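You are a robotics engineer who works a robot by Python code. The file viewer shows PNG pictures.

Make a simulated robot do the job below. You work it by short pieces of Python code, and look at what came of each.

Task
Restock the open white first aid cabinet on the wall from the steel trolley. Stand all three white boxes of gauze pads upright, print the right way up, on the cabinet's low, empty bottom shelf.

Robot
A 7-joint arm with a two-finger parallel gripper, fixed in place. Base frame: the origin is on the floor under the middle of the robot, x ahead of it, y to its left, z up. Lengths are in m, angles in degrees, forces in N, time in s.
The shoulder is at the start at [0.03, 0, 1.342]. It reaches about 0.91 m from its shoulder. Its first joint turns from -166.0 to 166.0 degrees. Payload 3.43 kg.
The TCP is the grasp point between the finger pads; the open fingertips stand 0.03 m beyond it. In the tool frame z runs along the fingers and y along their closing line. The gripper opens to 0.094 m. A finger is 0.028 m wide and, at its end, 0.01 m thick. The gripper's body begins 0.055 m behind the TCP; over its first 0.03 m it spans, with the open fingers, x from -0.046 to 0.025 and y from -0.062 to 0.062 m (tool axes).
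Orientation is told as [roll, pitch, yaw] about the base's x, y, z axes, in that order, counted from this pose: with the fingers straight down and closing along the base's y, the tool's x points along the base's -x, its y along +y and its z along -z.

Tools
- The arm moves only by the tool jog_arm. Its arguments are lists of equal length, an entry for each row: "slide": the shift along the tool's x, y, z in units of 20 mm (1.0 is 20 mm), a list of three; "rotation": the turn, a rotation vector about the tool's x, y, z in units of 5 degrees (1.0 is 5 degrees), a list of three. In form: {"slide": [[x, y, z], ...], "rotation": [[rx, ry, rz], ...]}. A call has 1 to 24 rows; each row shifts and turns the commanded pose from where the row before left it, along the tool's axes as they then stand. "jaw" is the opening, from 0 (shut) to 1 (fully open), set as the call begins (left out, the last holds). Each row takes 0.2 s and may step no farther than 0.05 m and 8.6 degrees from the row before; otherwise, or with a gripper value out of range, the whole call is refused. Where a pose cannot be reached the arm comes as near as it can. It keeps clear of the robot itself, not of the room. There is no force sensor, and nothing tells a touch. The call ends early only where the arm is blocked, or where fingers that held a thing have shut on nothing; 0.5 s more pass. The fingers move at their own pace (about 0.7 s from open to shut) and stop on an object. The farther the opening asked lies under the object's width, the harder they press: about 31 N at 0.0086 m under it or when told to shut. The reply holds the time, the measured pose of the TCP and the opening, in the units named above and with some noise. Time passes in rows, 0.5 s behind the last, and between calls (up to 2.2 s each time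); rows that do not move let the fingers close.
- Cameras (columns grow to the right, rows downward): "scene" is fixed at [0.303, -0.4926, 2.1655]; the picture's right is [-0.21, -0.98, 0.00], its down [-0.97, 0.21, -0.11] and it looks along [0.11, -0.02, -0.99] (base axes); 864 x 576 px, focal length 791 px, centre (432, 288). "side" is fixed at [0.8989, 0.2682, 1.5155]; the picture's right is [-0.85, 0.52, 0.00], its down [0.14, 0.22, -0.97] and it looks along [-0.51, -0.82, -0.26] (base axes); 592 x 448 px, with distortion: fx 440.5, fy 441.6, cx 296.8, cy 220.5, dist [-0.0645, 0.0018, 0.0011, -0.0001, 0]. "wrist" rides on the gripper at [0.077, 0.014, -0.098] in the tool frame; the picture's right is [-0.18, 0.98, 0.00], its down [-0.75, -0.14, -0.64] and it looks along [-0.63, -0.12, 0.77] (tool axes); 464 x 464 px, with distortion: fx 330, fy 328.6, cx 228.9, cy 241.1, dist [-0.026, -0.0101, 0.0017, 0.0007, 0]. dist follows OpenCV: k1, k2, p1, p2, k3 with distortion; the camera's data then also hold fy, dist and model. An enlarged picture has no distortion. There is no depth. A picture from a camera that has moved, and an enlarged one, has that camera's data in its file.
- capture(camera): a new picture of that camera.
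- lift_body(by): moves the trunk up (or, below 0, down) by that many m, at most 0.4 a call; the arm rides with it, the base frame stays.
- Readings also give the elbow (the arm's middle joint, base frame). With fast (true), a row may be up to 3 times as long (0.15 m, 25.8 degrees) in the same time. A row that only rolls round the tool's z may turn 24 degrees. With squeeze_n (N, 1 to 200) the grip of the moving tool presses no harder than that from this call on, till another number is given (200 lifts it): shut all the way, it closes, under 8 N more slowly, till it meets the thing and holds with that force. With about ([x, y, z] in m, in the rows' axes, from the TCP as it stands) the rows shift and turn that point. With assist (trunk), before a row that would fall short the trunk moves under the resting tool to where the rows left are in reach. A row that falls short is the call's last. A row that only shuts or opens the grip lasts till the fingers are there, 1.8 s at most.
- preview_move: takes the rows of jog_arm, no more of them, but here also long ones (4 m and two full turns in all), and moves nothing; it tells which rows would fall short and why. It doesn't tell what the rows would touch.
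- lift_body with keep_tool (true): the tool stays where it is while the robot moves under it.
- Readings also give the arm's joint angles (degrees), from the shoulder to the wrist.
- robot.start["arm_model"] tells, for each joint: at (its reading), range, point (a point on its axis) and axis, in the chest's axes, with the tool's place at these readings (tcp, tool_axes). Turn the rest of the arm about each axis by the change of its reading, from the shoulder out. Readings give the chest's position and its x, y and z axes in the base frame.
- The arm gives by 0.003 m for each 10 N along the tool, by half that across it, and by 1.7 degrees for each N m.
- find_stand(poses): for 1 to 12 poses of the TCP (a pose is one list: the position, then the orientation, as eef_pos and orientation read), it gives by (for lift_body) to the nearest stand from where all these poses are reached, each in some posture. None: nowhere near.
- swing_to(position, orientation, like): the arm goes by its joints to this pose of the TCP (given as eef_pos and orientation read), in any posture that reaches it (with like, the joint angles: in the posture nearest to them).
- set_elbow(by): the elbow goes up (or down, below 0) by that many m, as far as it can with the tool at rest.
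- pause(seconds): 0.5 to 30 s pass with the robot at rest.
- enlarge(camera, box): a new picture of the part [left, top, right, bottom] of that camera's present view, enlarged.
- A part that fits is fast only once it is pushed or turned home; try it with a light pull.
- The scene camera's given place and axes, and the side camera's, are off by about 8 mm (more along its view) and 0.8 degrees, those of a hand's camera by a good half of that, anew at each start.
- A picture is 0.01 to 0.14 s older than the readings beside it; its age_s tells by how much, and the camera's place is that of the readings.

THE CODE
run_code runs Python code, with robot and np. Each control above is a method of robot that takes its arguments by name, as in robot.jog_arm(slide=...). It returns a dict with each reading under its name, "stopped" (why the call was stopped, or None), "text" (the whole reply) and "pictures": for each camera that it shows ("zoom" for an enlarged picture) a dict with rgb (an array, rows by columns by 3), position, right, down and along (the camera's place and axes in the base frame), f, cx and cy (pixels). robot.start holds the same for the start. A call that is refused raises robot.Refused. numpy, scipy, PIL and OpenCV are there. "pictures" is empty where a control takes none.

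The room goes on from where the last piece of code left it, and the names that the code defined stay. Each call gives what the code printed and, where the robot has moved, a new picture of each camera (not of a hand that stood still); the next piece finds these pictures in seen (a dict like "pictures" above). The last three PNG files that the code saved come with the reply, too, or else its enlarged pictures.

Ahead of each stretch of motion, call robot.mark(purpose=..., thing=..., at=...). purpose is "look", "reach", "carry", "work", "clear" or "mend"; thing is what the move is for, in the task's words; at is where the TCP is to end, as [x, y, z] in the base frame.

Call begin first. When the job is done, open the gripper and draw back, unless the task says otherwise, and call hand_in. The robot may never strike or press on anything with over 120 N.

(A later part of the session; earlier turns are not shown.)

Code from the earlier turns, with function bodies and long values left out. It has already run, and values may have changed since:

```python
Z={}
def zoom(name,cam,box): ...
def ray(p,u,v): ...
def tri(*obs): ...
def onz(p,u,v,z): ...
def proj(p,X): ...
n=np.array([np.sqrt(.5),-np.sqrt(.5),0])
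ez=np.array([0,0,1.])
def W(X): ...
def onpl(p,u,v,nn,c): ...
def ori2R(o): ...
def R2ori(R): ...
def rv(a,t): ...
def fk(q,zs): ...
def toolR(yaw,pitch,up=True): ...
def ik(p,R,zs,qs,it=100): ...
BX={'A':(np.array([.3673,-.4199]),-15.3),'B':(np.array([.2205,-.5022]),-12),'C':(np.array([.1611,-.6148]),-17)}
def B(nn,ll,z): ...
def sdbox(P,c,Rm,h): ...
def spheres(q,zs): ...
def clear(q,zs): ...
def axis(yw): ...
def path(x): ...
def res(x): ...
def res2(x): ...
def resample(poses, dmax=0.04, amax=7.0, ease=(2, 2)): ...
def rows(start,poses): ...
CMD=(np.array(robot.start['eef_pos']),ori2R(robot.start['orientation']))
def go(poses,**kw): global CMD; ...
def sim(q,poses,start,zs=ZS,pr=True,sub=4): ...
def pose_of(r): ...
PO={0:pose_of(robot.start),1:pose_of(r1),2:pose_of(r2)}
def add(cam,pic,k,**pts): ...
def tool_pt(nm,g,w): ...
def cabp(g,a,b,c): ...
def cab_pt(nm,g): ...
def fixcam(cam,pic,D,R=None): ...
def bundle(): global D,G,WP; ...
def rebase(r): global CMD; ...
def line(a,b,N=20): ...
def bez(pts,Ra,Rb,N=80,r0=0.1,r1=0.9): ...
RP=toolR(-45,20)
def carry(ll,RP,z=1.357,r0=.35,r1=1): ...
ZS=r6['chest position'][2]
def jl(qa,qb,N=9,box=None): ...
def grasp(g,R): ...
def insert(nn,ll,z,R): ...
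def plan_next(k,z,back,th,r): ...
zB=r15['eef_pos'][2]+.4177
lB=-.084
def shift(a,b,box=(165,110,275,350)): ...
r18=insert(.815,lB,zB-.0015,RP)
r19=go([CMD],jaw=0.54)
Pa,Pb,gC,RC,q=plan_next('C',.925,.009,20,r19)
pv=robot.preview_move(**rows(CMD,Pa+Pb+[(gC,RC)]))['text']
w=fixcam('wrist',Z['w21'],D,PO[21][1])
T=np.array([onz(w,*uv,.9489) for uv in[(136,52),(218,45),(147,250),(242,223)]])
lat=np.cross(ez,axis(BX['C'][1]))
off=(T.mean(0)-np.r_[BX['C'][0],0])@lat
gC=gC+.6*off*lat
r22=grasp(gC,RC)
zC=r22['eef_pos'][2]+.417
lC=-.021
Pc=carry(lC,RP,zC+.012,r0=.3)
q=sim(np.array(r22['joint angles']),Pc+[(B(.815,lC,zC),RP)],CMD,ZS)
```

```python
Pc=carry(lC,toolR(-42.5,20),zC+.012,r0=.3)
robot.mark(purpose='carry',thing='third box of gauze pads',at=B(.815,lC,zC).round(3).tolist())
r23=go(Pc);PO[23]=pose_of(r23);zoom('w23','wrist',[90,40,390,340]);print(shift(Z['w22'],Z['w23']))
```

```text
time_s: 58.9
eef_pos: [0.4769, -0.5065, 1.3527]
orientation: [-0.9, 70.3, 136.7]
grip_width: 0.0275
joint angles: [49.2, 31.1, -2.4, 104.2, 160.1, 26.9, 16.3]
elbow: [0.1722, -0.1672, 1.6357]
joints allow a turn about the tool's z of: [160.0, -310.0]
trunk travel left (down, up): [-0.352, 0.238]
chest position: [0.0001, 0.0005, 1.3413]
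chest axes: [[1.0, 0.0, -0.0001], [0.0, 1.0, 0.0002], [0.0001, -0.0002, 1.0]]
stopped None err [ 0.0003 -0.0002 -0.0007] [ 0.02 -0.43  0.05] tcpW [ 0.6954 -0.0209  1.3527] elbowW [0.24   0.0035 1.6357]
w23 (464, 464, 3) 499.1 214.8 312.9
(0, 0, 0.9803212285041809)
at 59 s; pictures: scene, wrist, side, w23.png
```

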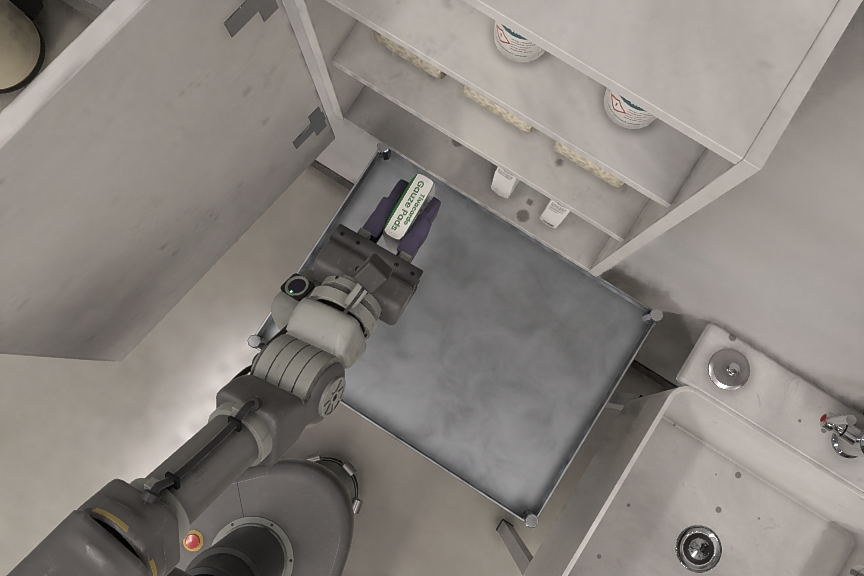

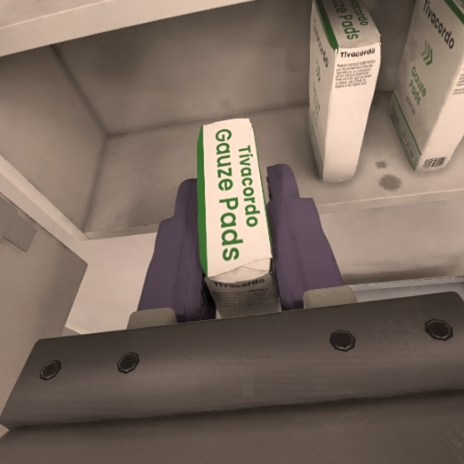

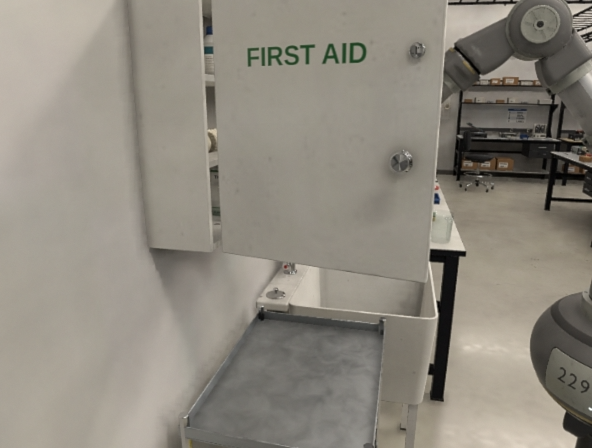

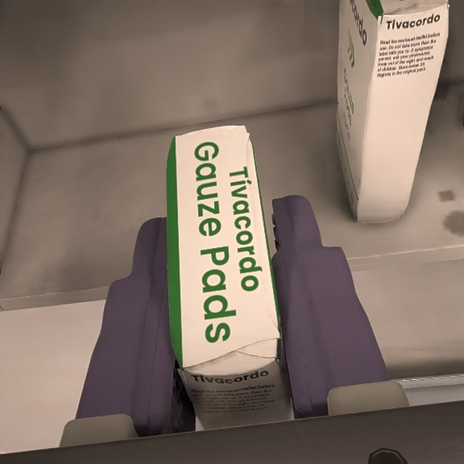

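```python
lC=-.019
r24=insert(.814,lC,zC-.0012,RP);PO[24]=pose_of(r24);print(zC)
zoom('t24','scene',[370,100,550,250])
```

```text
time_s: 61.0
eef_pos: [0.5627, -0.589, 1.3421]
orientation: [-0.6, 70.2, 134.3]
grip_width: 0.0275
joint angles: [42.2, 48.6, -11.4, 73.9, 150.6, 14.9, 35.3]
elbow: [0.2496, -0.2031, 1.5567]
joints allow a turn about the tool's z of: [160.0, -320.0]
trunk travel left (down, up): [-0.352, 0.238]
chest position: [0.0007, 0.0004, 1.3438]
chest axes: [[1.0, 0.0, -0.0002], [0.0, 1.0, 0.0001], [0.0002, -0.0001, 1.0]]
stopped None err [0.0006 0.     0.0019] [ 0.   -0.29 -0.14] tcpW [ 0.8144 -0.0186  1.3421] elbowW [0.3201 0.0329 1.5567]
1.3414
t24 (576, 864, 3) 3038.5 324.5 721.9
at 61 s; pictures: scene, wrist, side, t24.png
```

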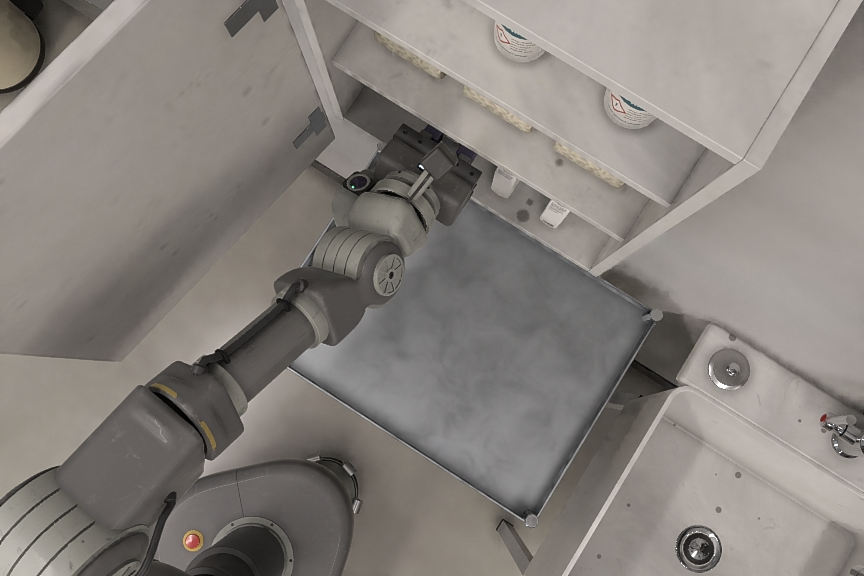

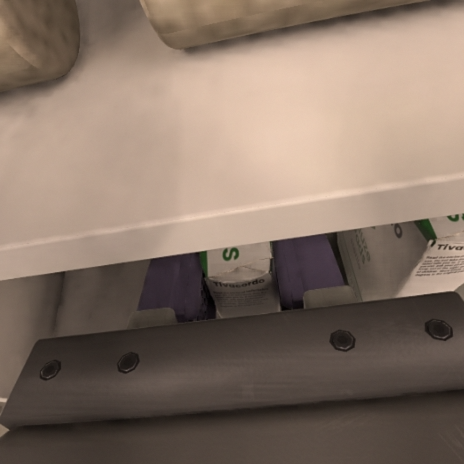

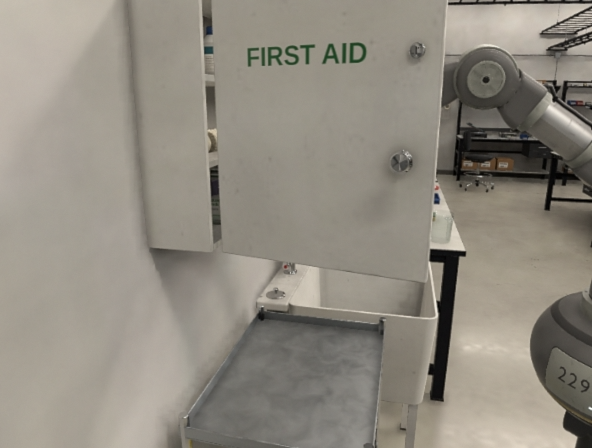

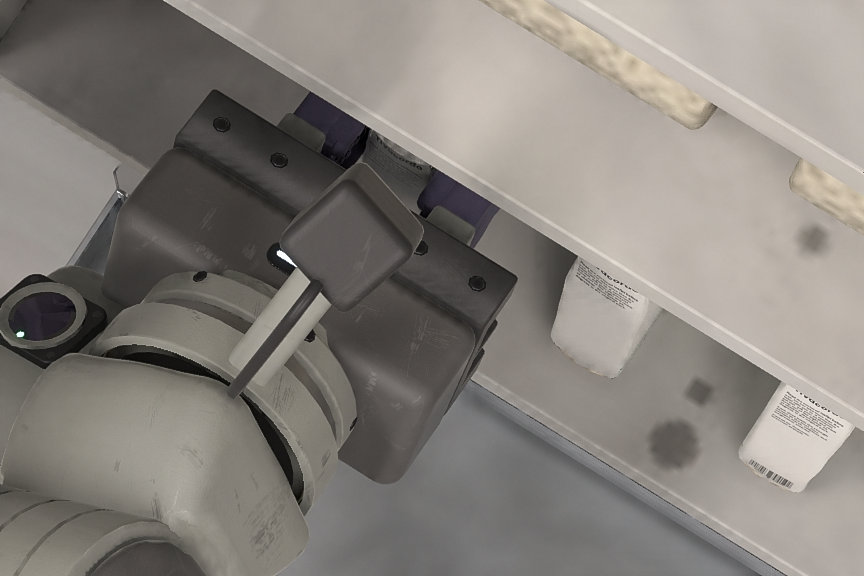

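```python
end=B(.64,-.06,1.345)
robot.mark(purpose='clear',thing='third box of gauze pads',at=end.round(3).tolist())
r25=go([CMD],jaw=0.54)
a=CMD[0]-.08*n+.003*ez
Pr=resample(line(CMD,(a,RP))+bez([a,a-.05*n,end],RP,RP)[1:],0.03,7,(2,2))
q=sim(np.array(r25['joint angles']),Pr,CMD,ZS)
pv=robot.preview_move(**rows(CMD,Pr))['text'];print(pv)
if pv=='every row is in reach' and r25['grip_width']>.049 and abs(W(r25['eef_pos'])[1]-W(r24['eef_pos'])[1])<.003:
    r26=go(Pr);PO[26]=pose_of(r26)
    zoom('w26','wrist',[110,0,410,300]);zoom('t26','scene',[410,115,600,245])
```

```text
time_s: 61.9
eef_pos: [0.5623, -0.5893, 1.3419]
orientation: [-0.6, 70.2, 134.4]
grip_width: 0.0503
joint angles: [42.2, 48.7, -11.5, 74.0, 150.7, 15.0, 35.2]
elbow: [0.2496, -0.2031, 1.5567]
joints allow a turn about the tool's z of: [160.0, -320.0]
trunk travel left (down, up): [-0.352, 0.238]
chest position: [0.0008, 0.0003, 1.3438]
chest axes: [[1.0, 0.0, -0.0002], [0.0, 1.0, 0.0002], [0.0002, -0.0002, 1.0]]
stopped None err [ 0.0002 -0.0003  0.0017] [ 0.   -0.29 -0.04] tcpW [ 0.8143 -0.0191  1.3419] elbowW [0.3201 0.0329 1.5567]
[ 42.  48. -12.  76. 151.  16.  35.] tcp [ 0.805 -0.019  1.34 ] elb [0.314 0.031 1.562] {'door': 0.047, 'cab': -0.074, 'wall': 0.057} 
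[ 40.  45. -14.  81. 153.  19.  33.] tcp [ 0.788 -0.019  1.341] elb [0.304 0.037 1.574] {'door': 0.05, 'cab': -0.056, 'wall': 0.075} 
[ 38.  42. -17.  89. 155.  22.  32.] tcp [ 0.761 -0.019  1.342] elb [0.289 0.044 1.591] {'door': 0.054, 'cab': -0.03} 
[ 36.  38. -19.  95. 157.  25.  30.] tcp [ 0.735 -0.019  1.343] elb [0.273 0.049 1.607] {'door': 0.055, 'cab': -0.003} 
[ 35.  35. -20. 101. 158.  28.  28.] tcp [ 0.708 -0.022  1.343] elb [0.258 0.05  1.62 ] {'door': 0.06, 'cab': 0.023} 
[ 35.  32. -21. 107. 158.  31.  27.] tcp [ 0.683 -0.03   1.344] elb [0.244 0.047 1.632] {'door': 0.073, 'cab': 0.048} 
[ 36.  30. -21. 111. 156.  33.  27.] tcp [ 0.66  -0.043  1.344] elb [0.232 0.04  1.642] {'door': 0.089, 'cab': 0.071} 
[ 37.  28. -21. 114. 155.  35.  27.] tcp [ 0.647 -0.054  1.345] elb [0.224 0.035 1.647] {'cab': 0.085} 
[ 38.  28. -22. 115. 154.  36.  27.] tcp [ 0.64  -0.06   1.345] elb [0.221 0.032 1.649] {'cab': 0.091} 
every row is in reach
time_s: 64.1
eef_pos: [0.4114, -0.4955, 1.3443]
orientation: [-0.5, 70.2, 134.4]
grip_width: 0.0503
joint angles: [34.5, 28.5, -26.0, 115.2, 153.1, 37.1, 29.7]
elbow: [0.1877, -0.1301, 1.6456]
joints allow a turn about the tool's z of: [160.0, -300.0]
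trunk travel left (down, up): [-0.352, 0.238]
chest position: [0.0003, 0.0001, 1.3424]
chest axes: [[1.0, 0.0, -0.0002], [0.0, 1.0, 0.0002], [0.0002, -0.0002, 1.0]]
stopped None err [ 0.0013 -0.0005 -0.0007] [-0.02 -0.26 -0.13] tcpW [ 0.6413 -0.0595  1.3443] elbowW [0.2247 0.0407 1.6456]
w26 (464, 464, 3) 493.2 183.4 375.1
t26 (576, 864, 3) 3506.0 108.6 766.5
at 64 s; pictures: scene, wrist, side, w26.png, t26.png
```

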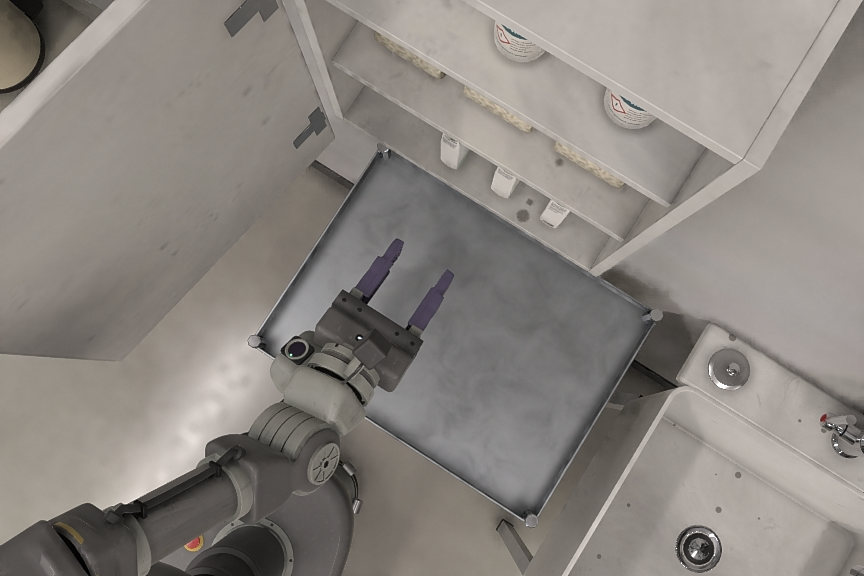

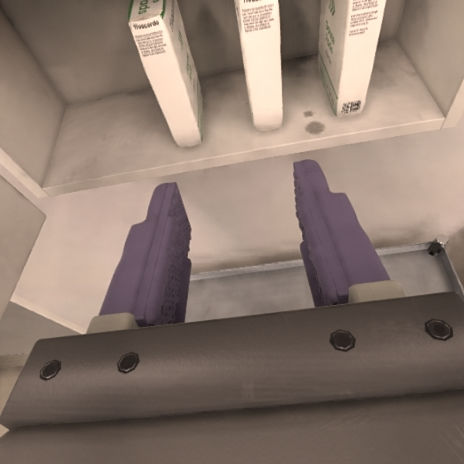

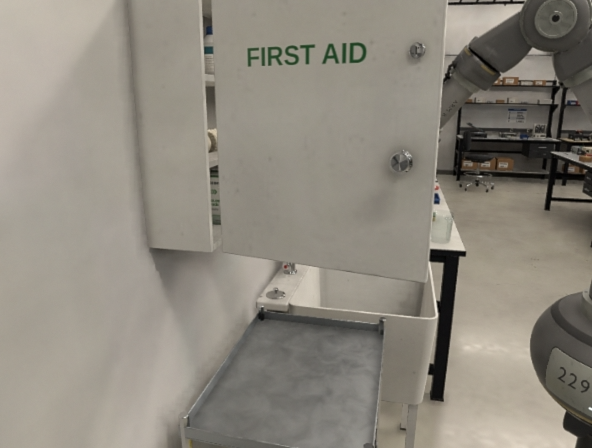

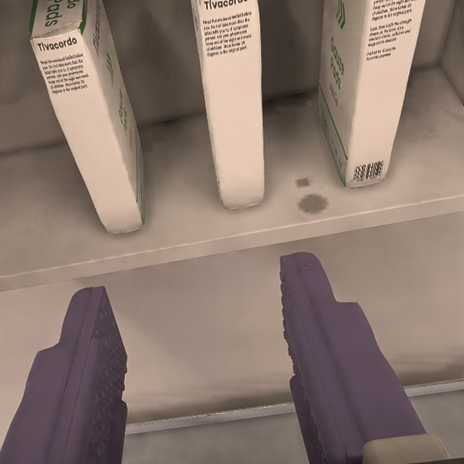

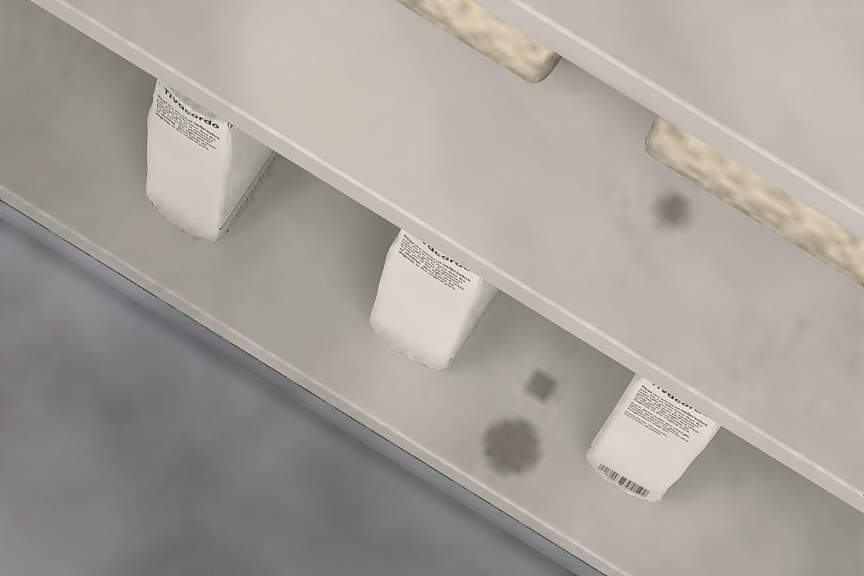

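```python
w=fixcam('wrist',Z['w26'],D,PO[26][1]);t=fixcam('scene',Z['t26'],D)
for nm,(bw,bt,tw,tt) in {'left':((124,232),(181,227),(57,43),(191,108)),'mid':((243,209),(405,354),(226,4),(443,254)),'right':((366,186),(622,490),(390,30),(663,413))}.items():
    b=tri((w,*bw),(t,*bt))[0];u=tri((w,*tw),(t,*tt))[0];d=u-b
    print(nm,'foot',W(b),'inside edge by',round(b@n-G['cn'],3),'tilt',round(np.degrees(np.arccos(d[2]/np.linalg.norm(d))),1))
zoom('send','side',[170,140,270,270])
```

```text
left foot [ 0.785  -0.0165  1.2673] inside edge by 0.015 tilt 0.6
mid foot [ 0.7886 -0.0834  1.2648] inside edge by 0.019 tilt 0.4
right foot [ 0.7887 -0.1496  1.265 ] inside edge by 0.019 tilt 1.7
send (450, 592, 3) 1519.3 562.7 279.3
at 64 s; pictures: send.png
```

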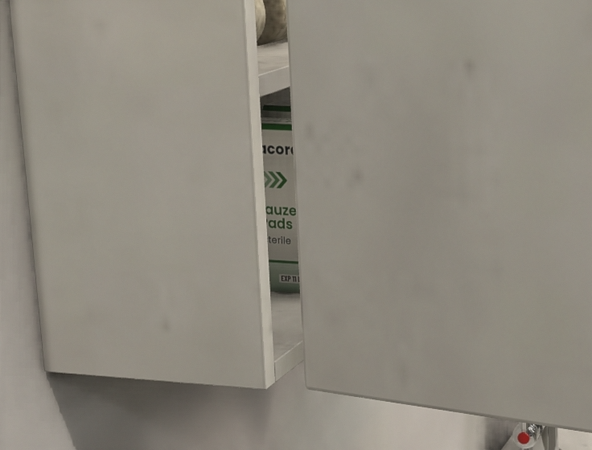

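Request:
hand_in()

```text
Handed in.
```

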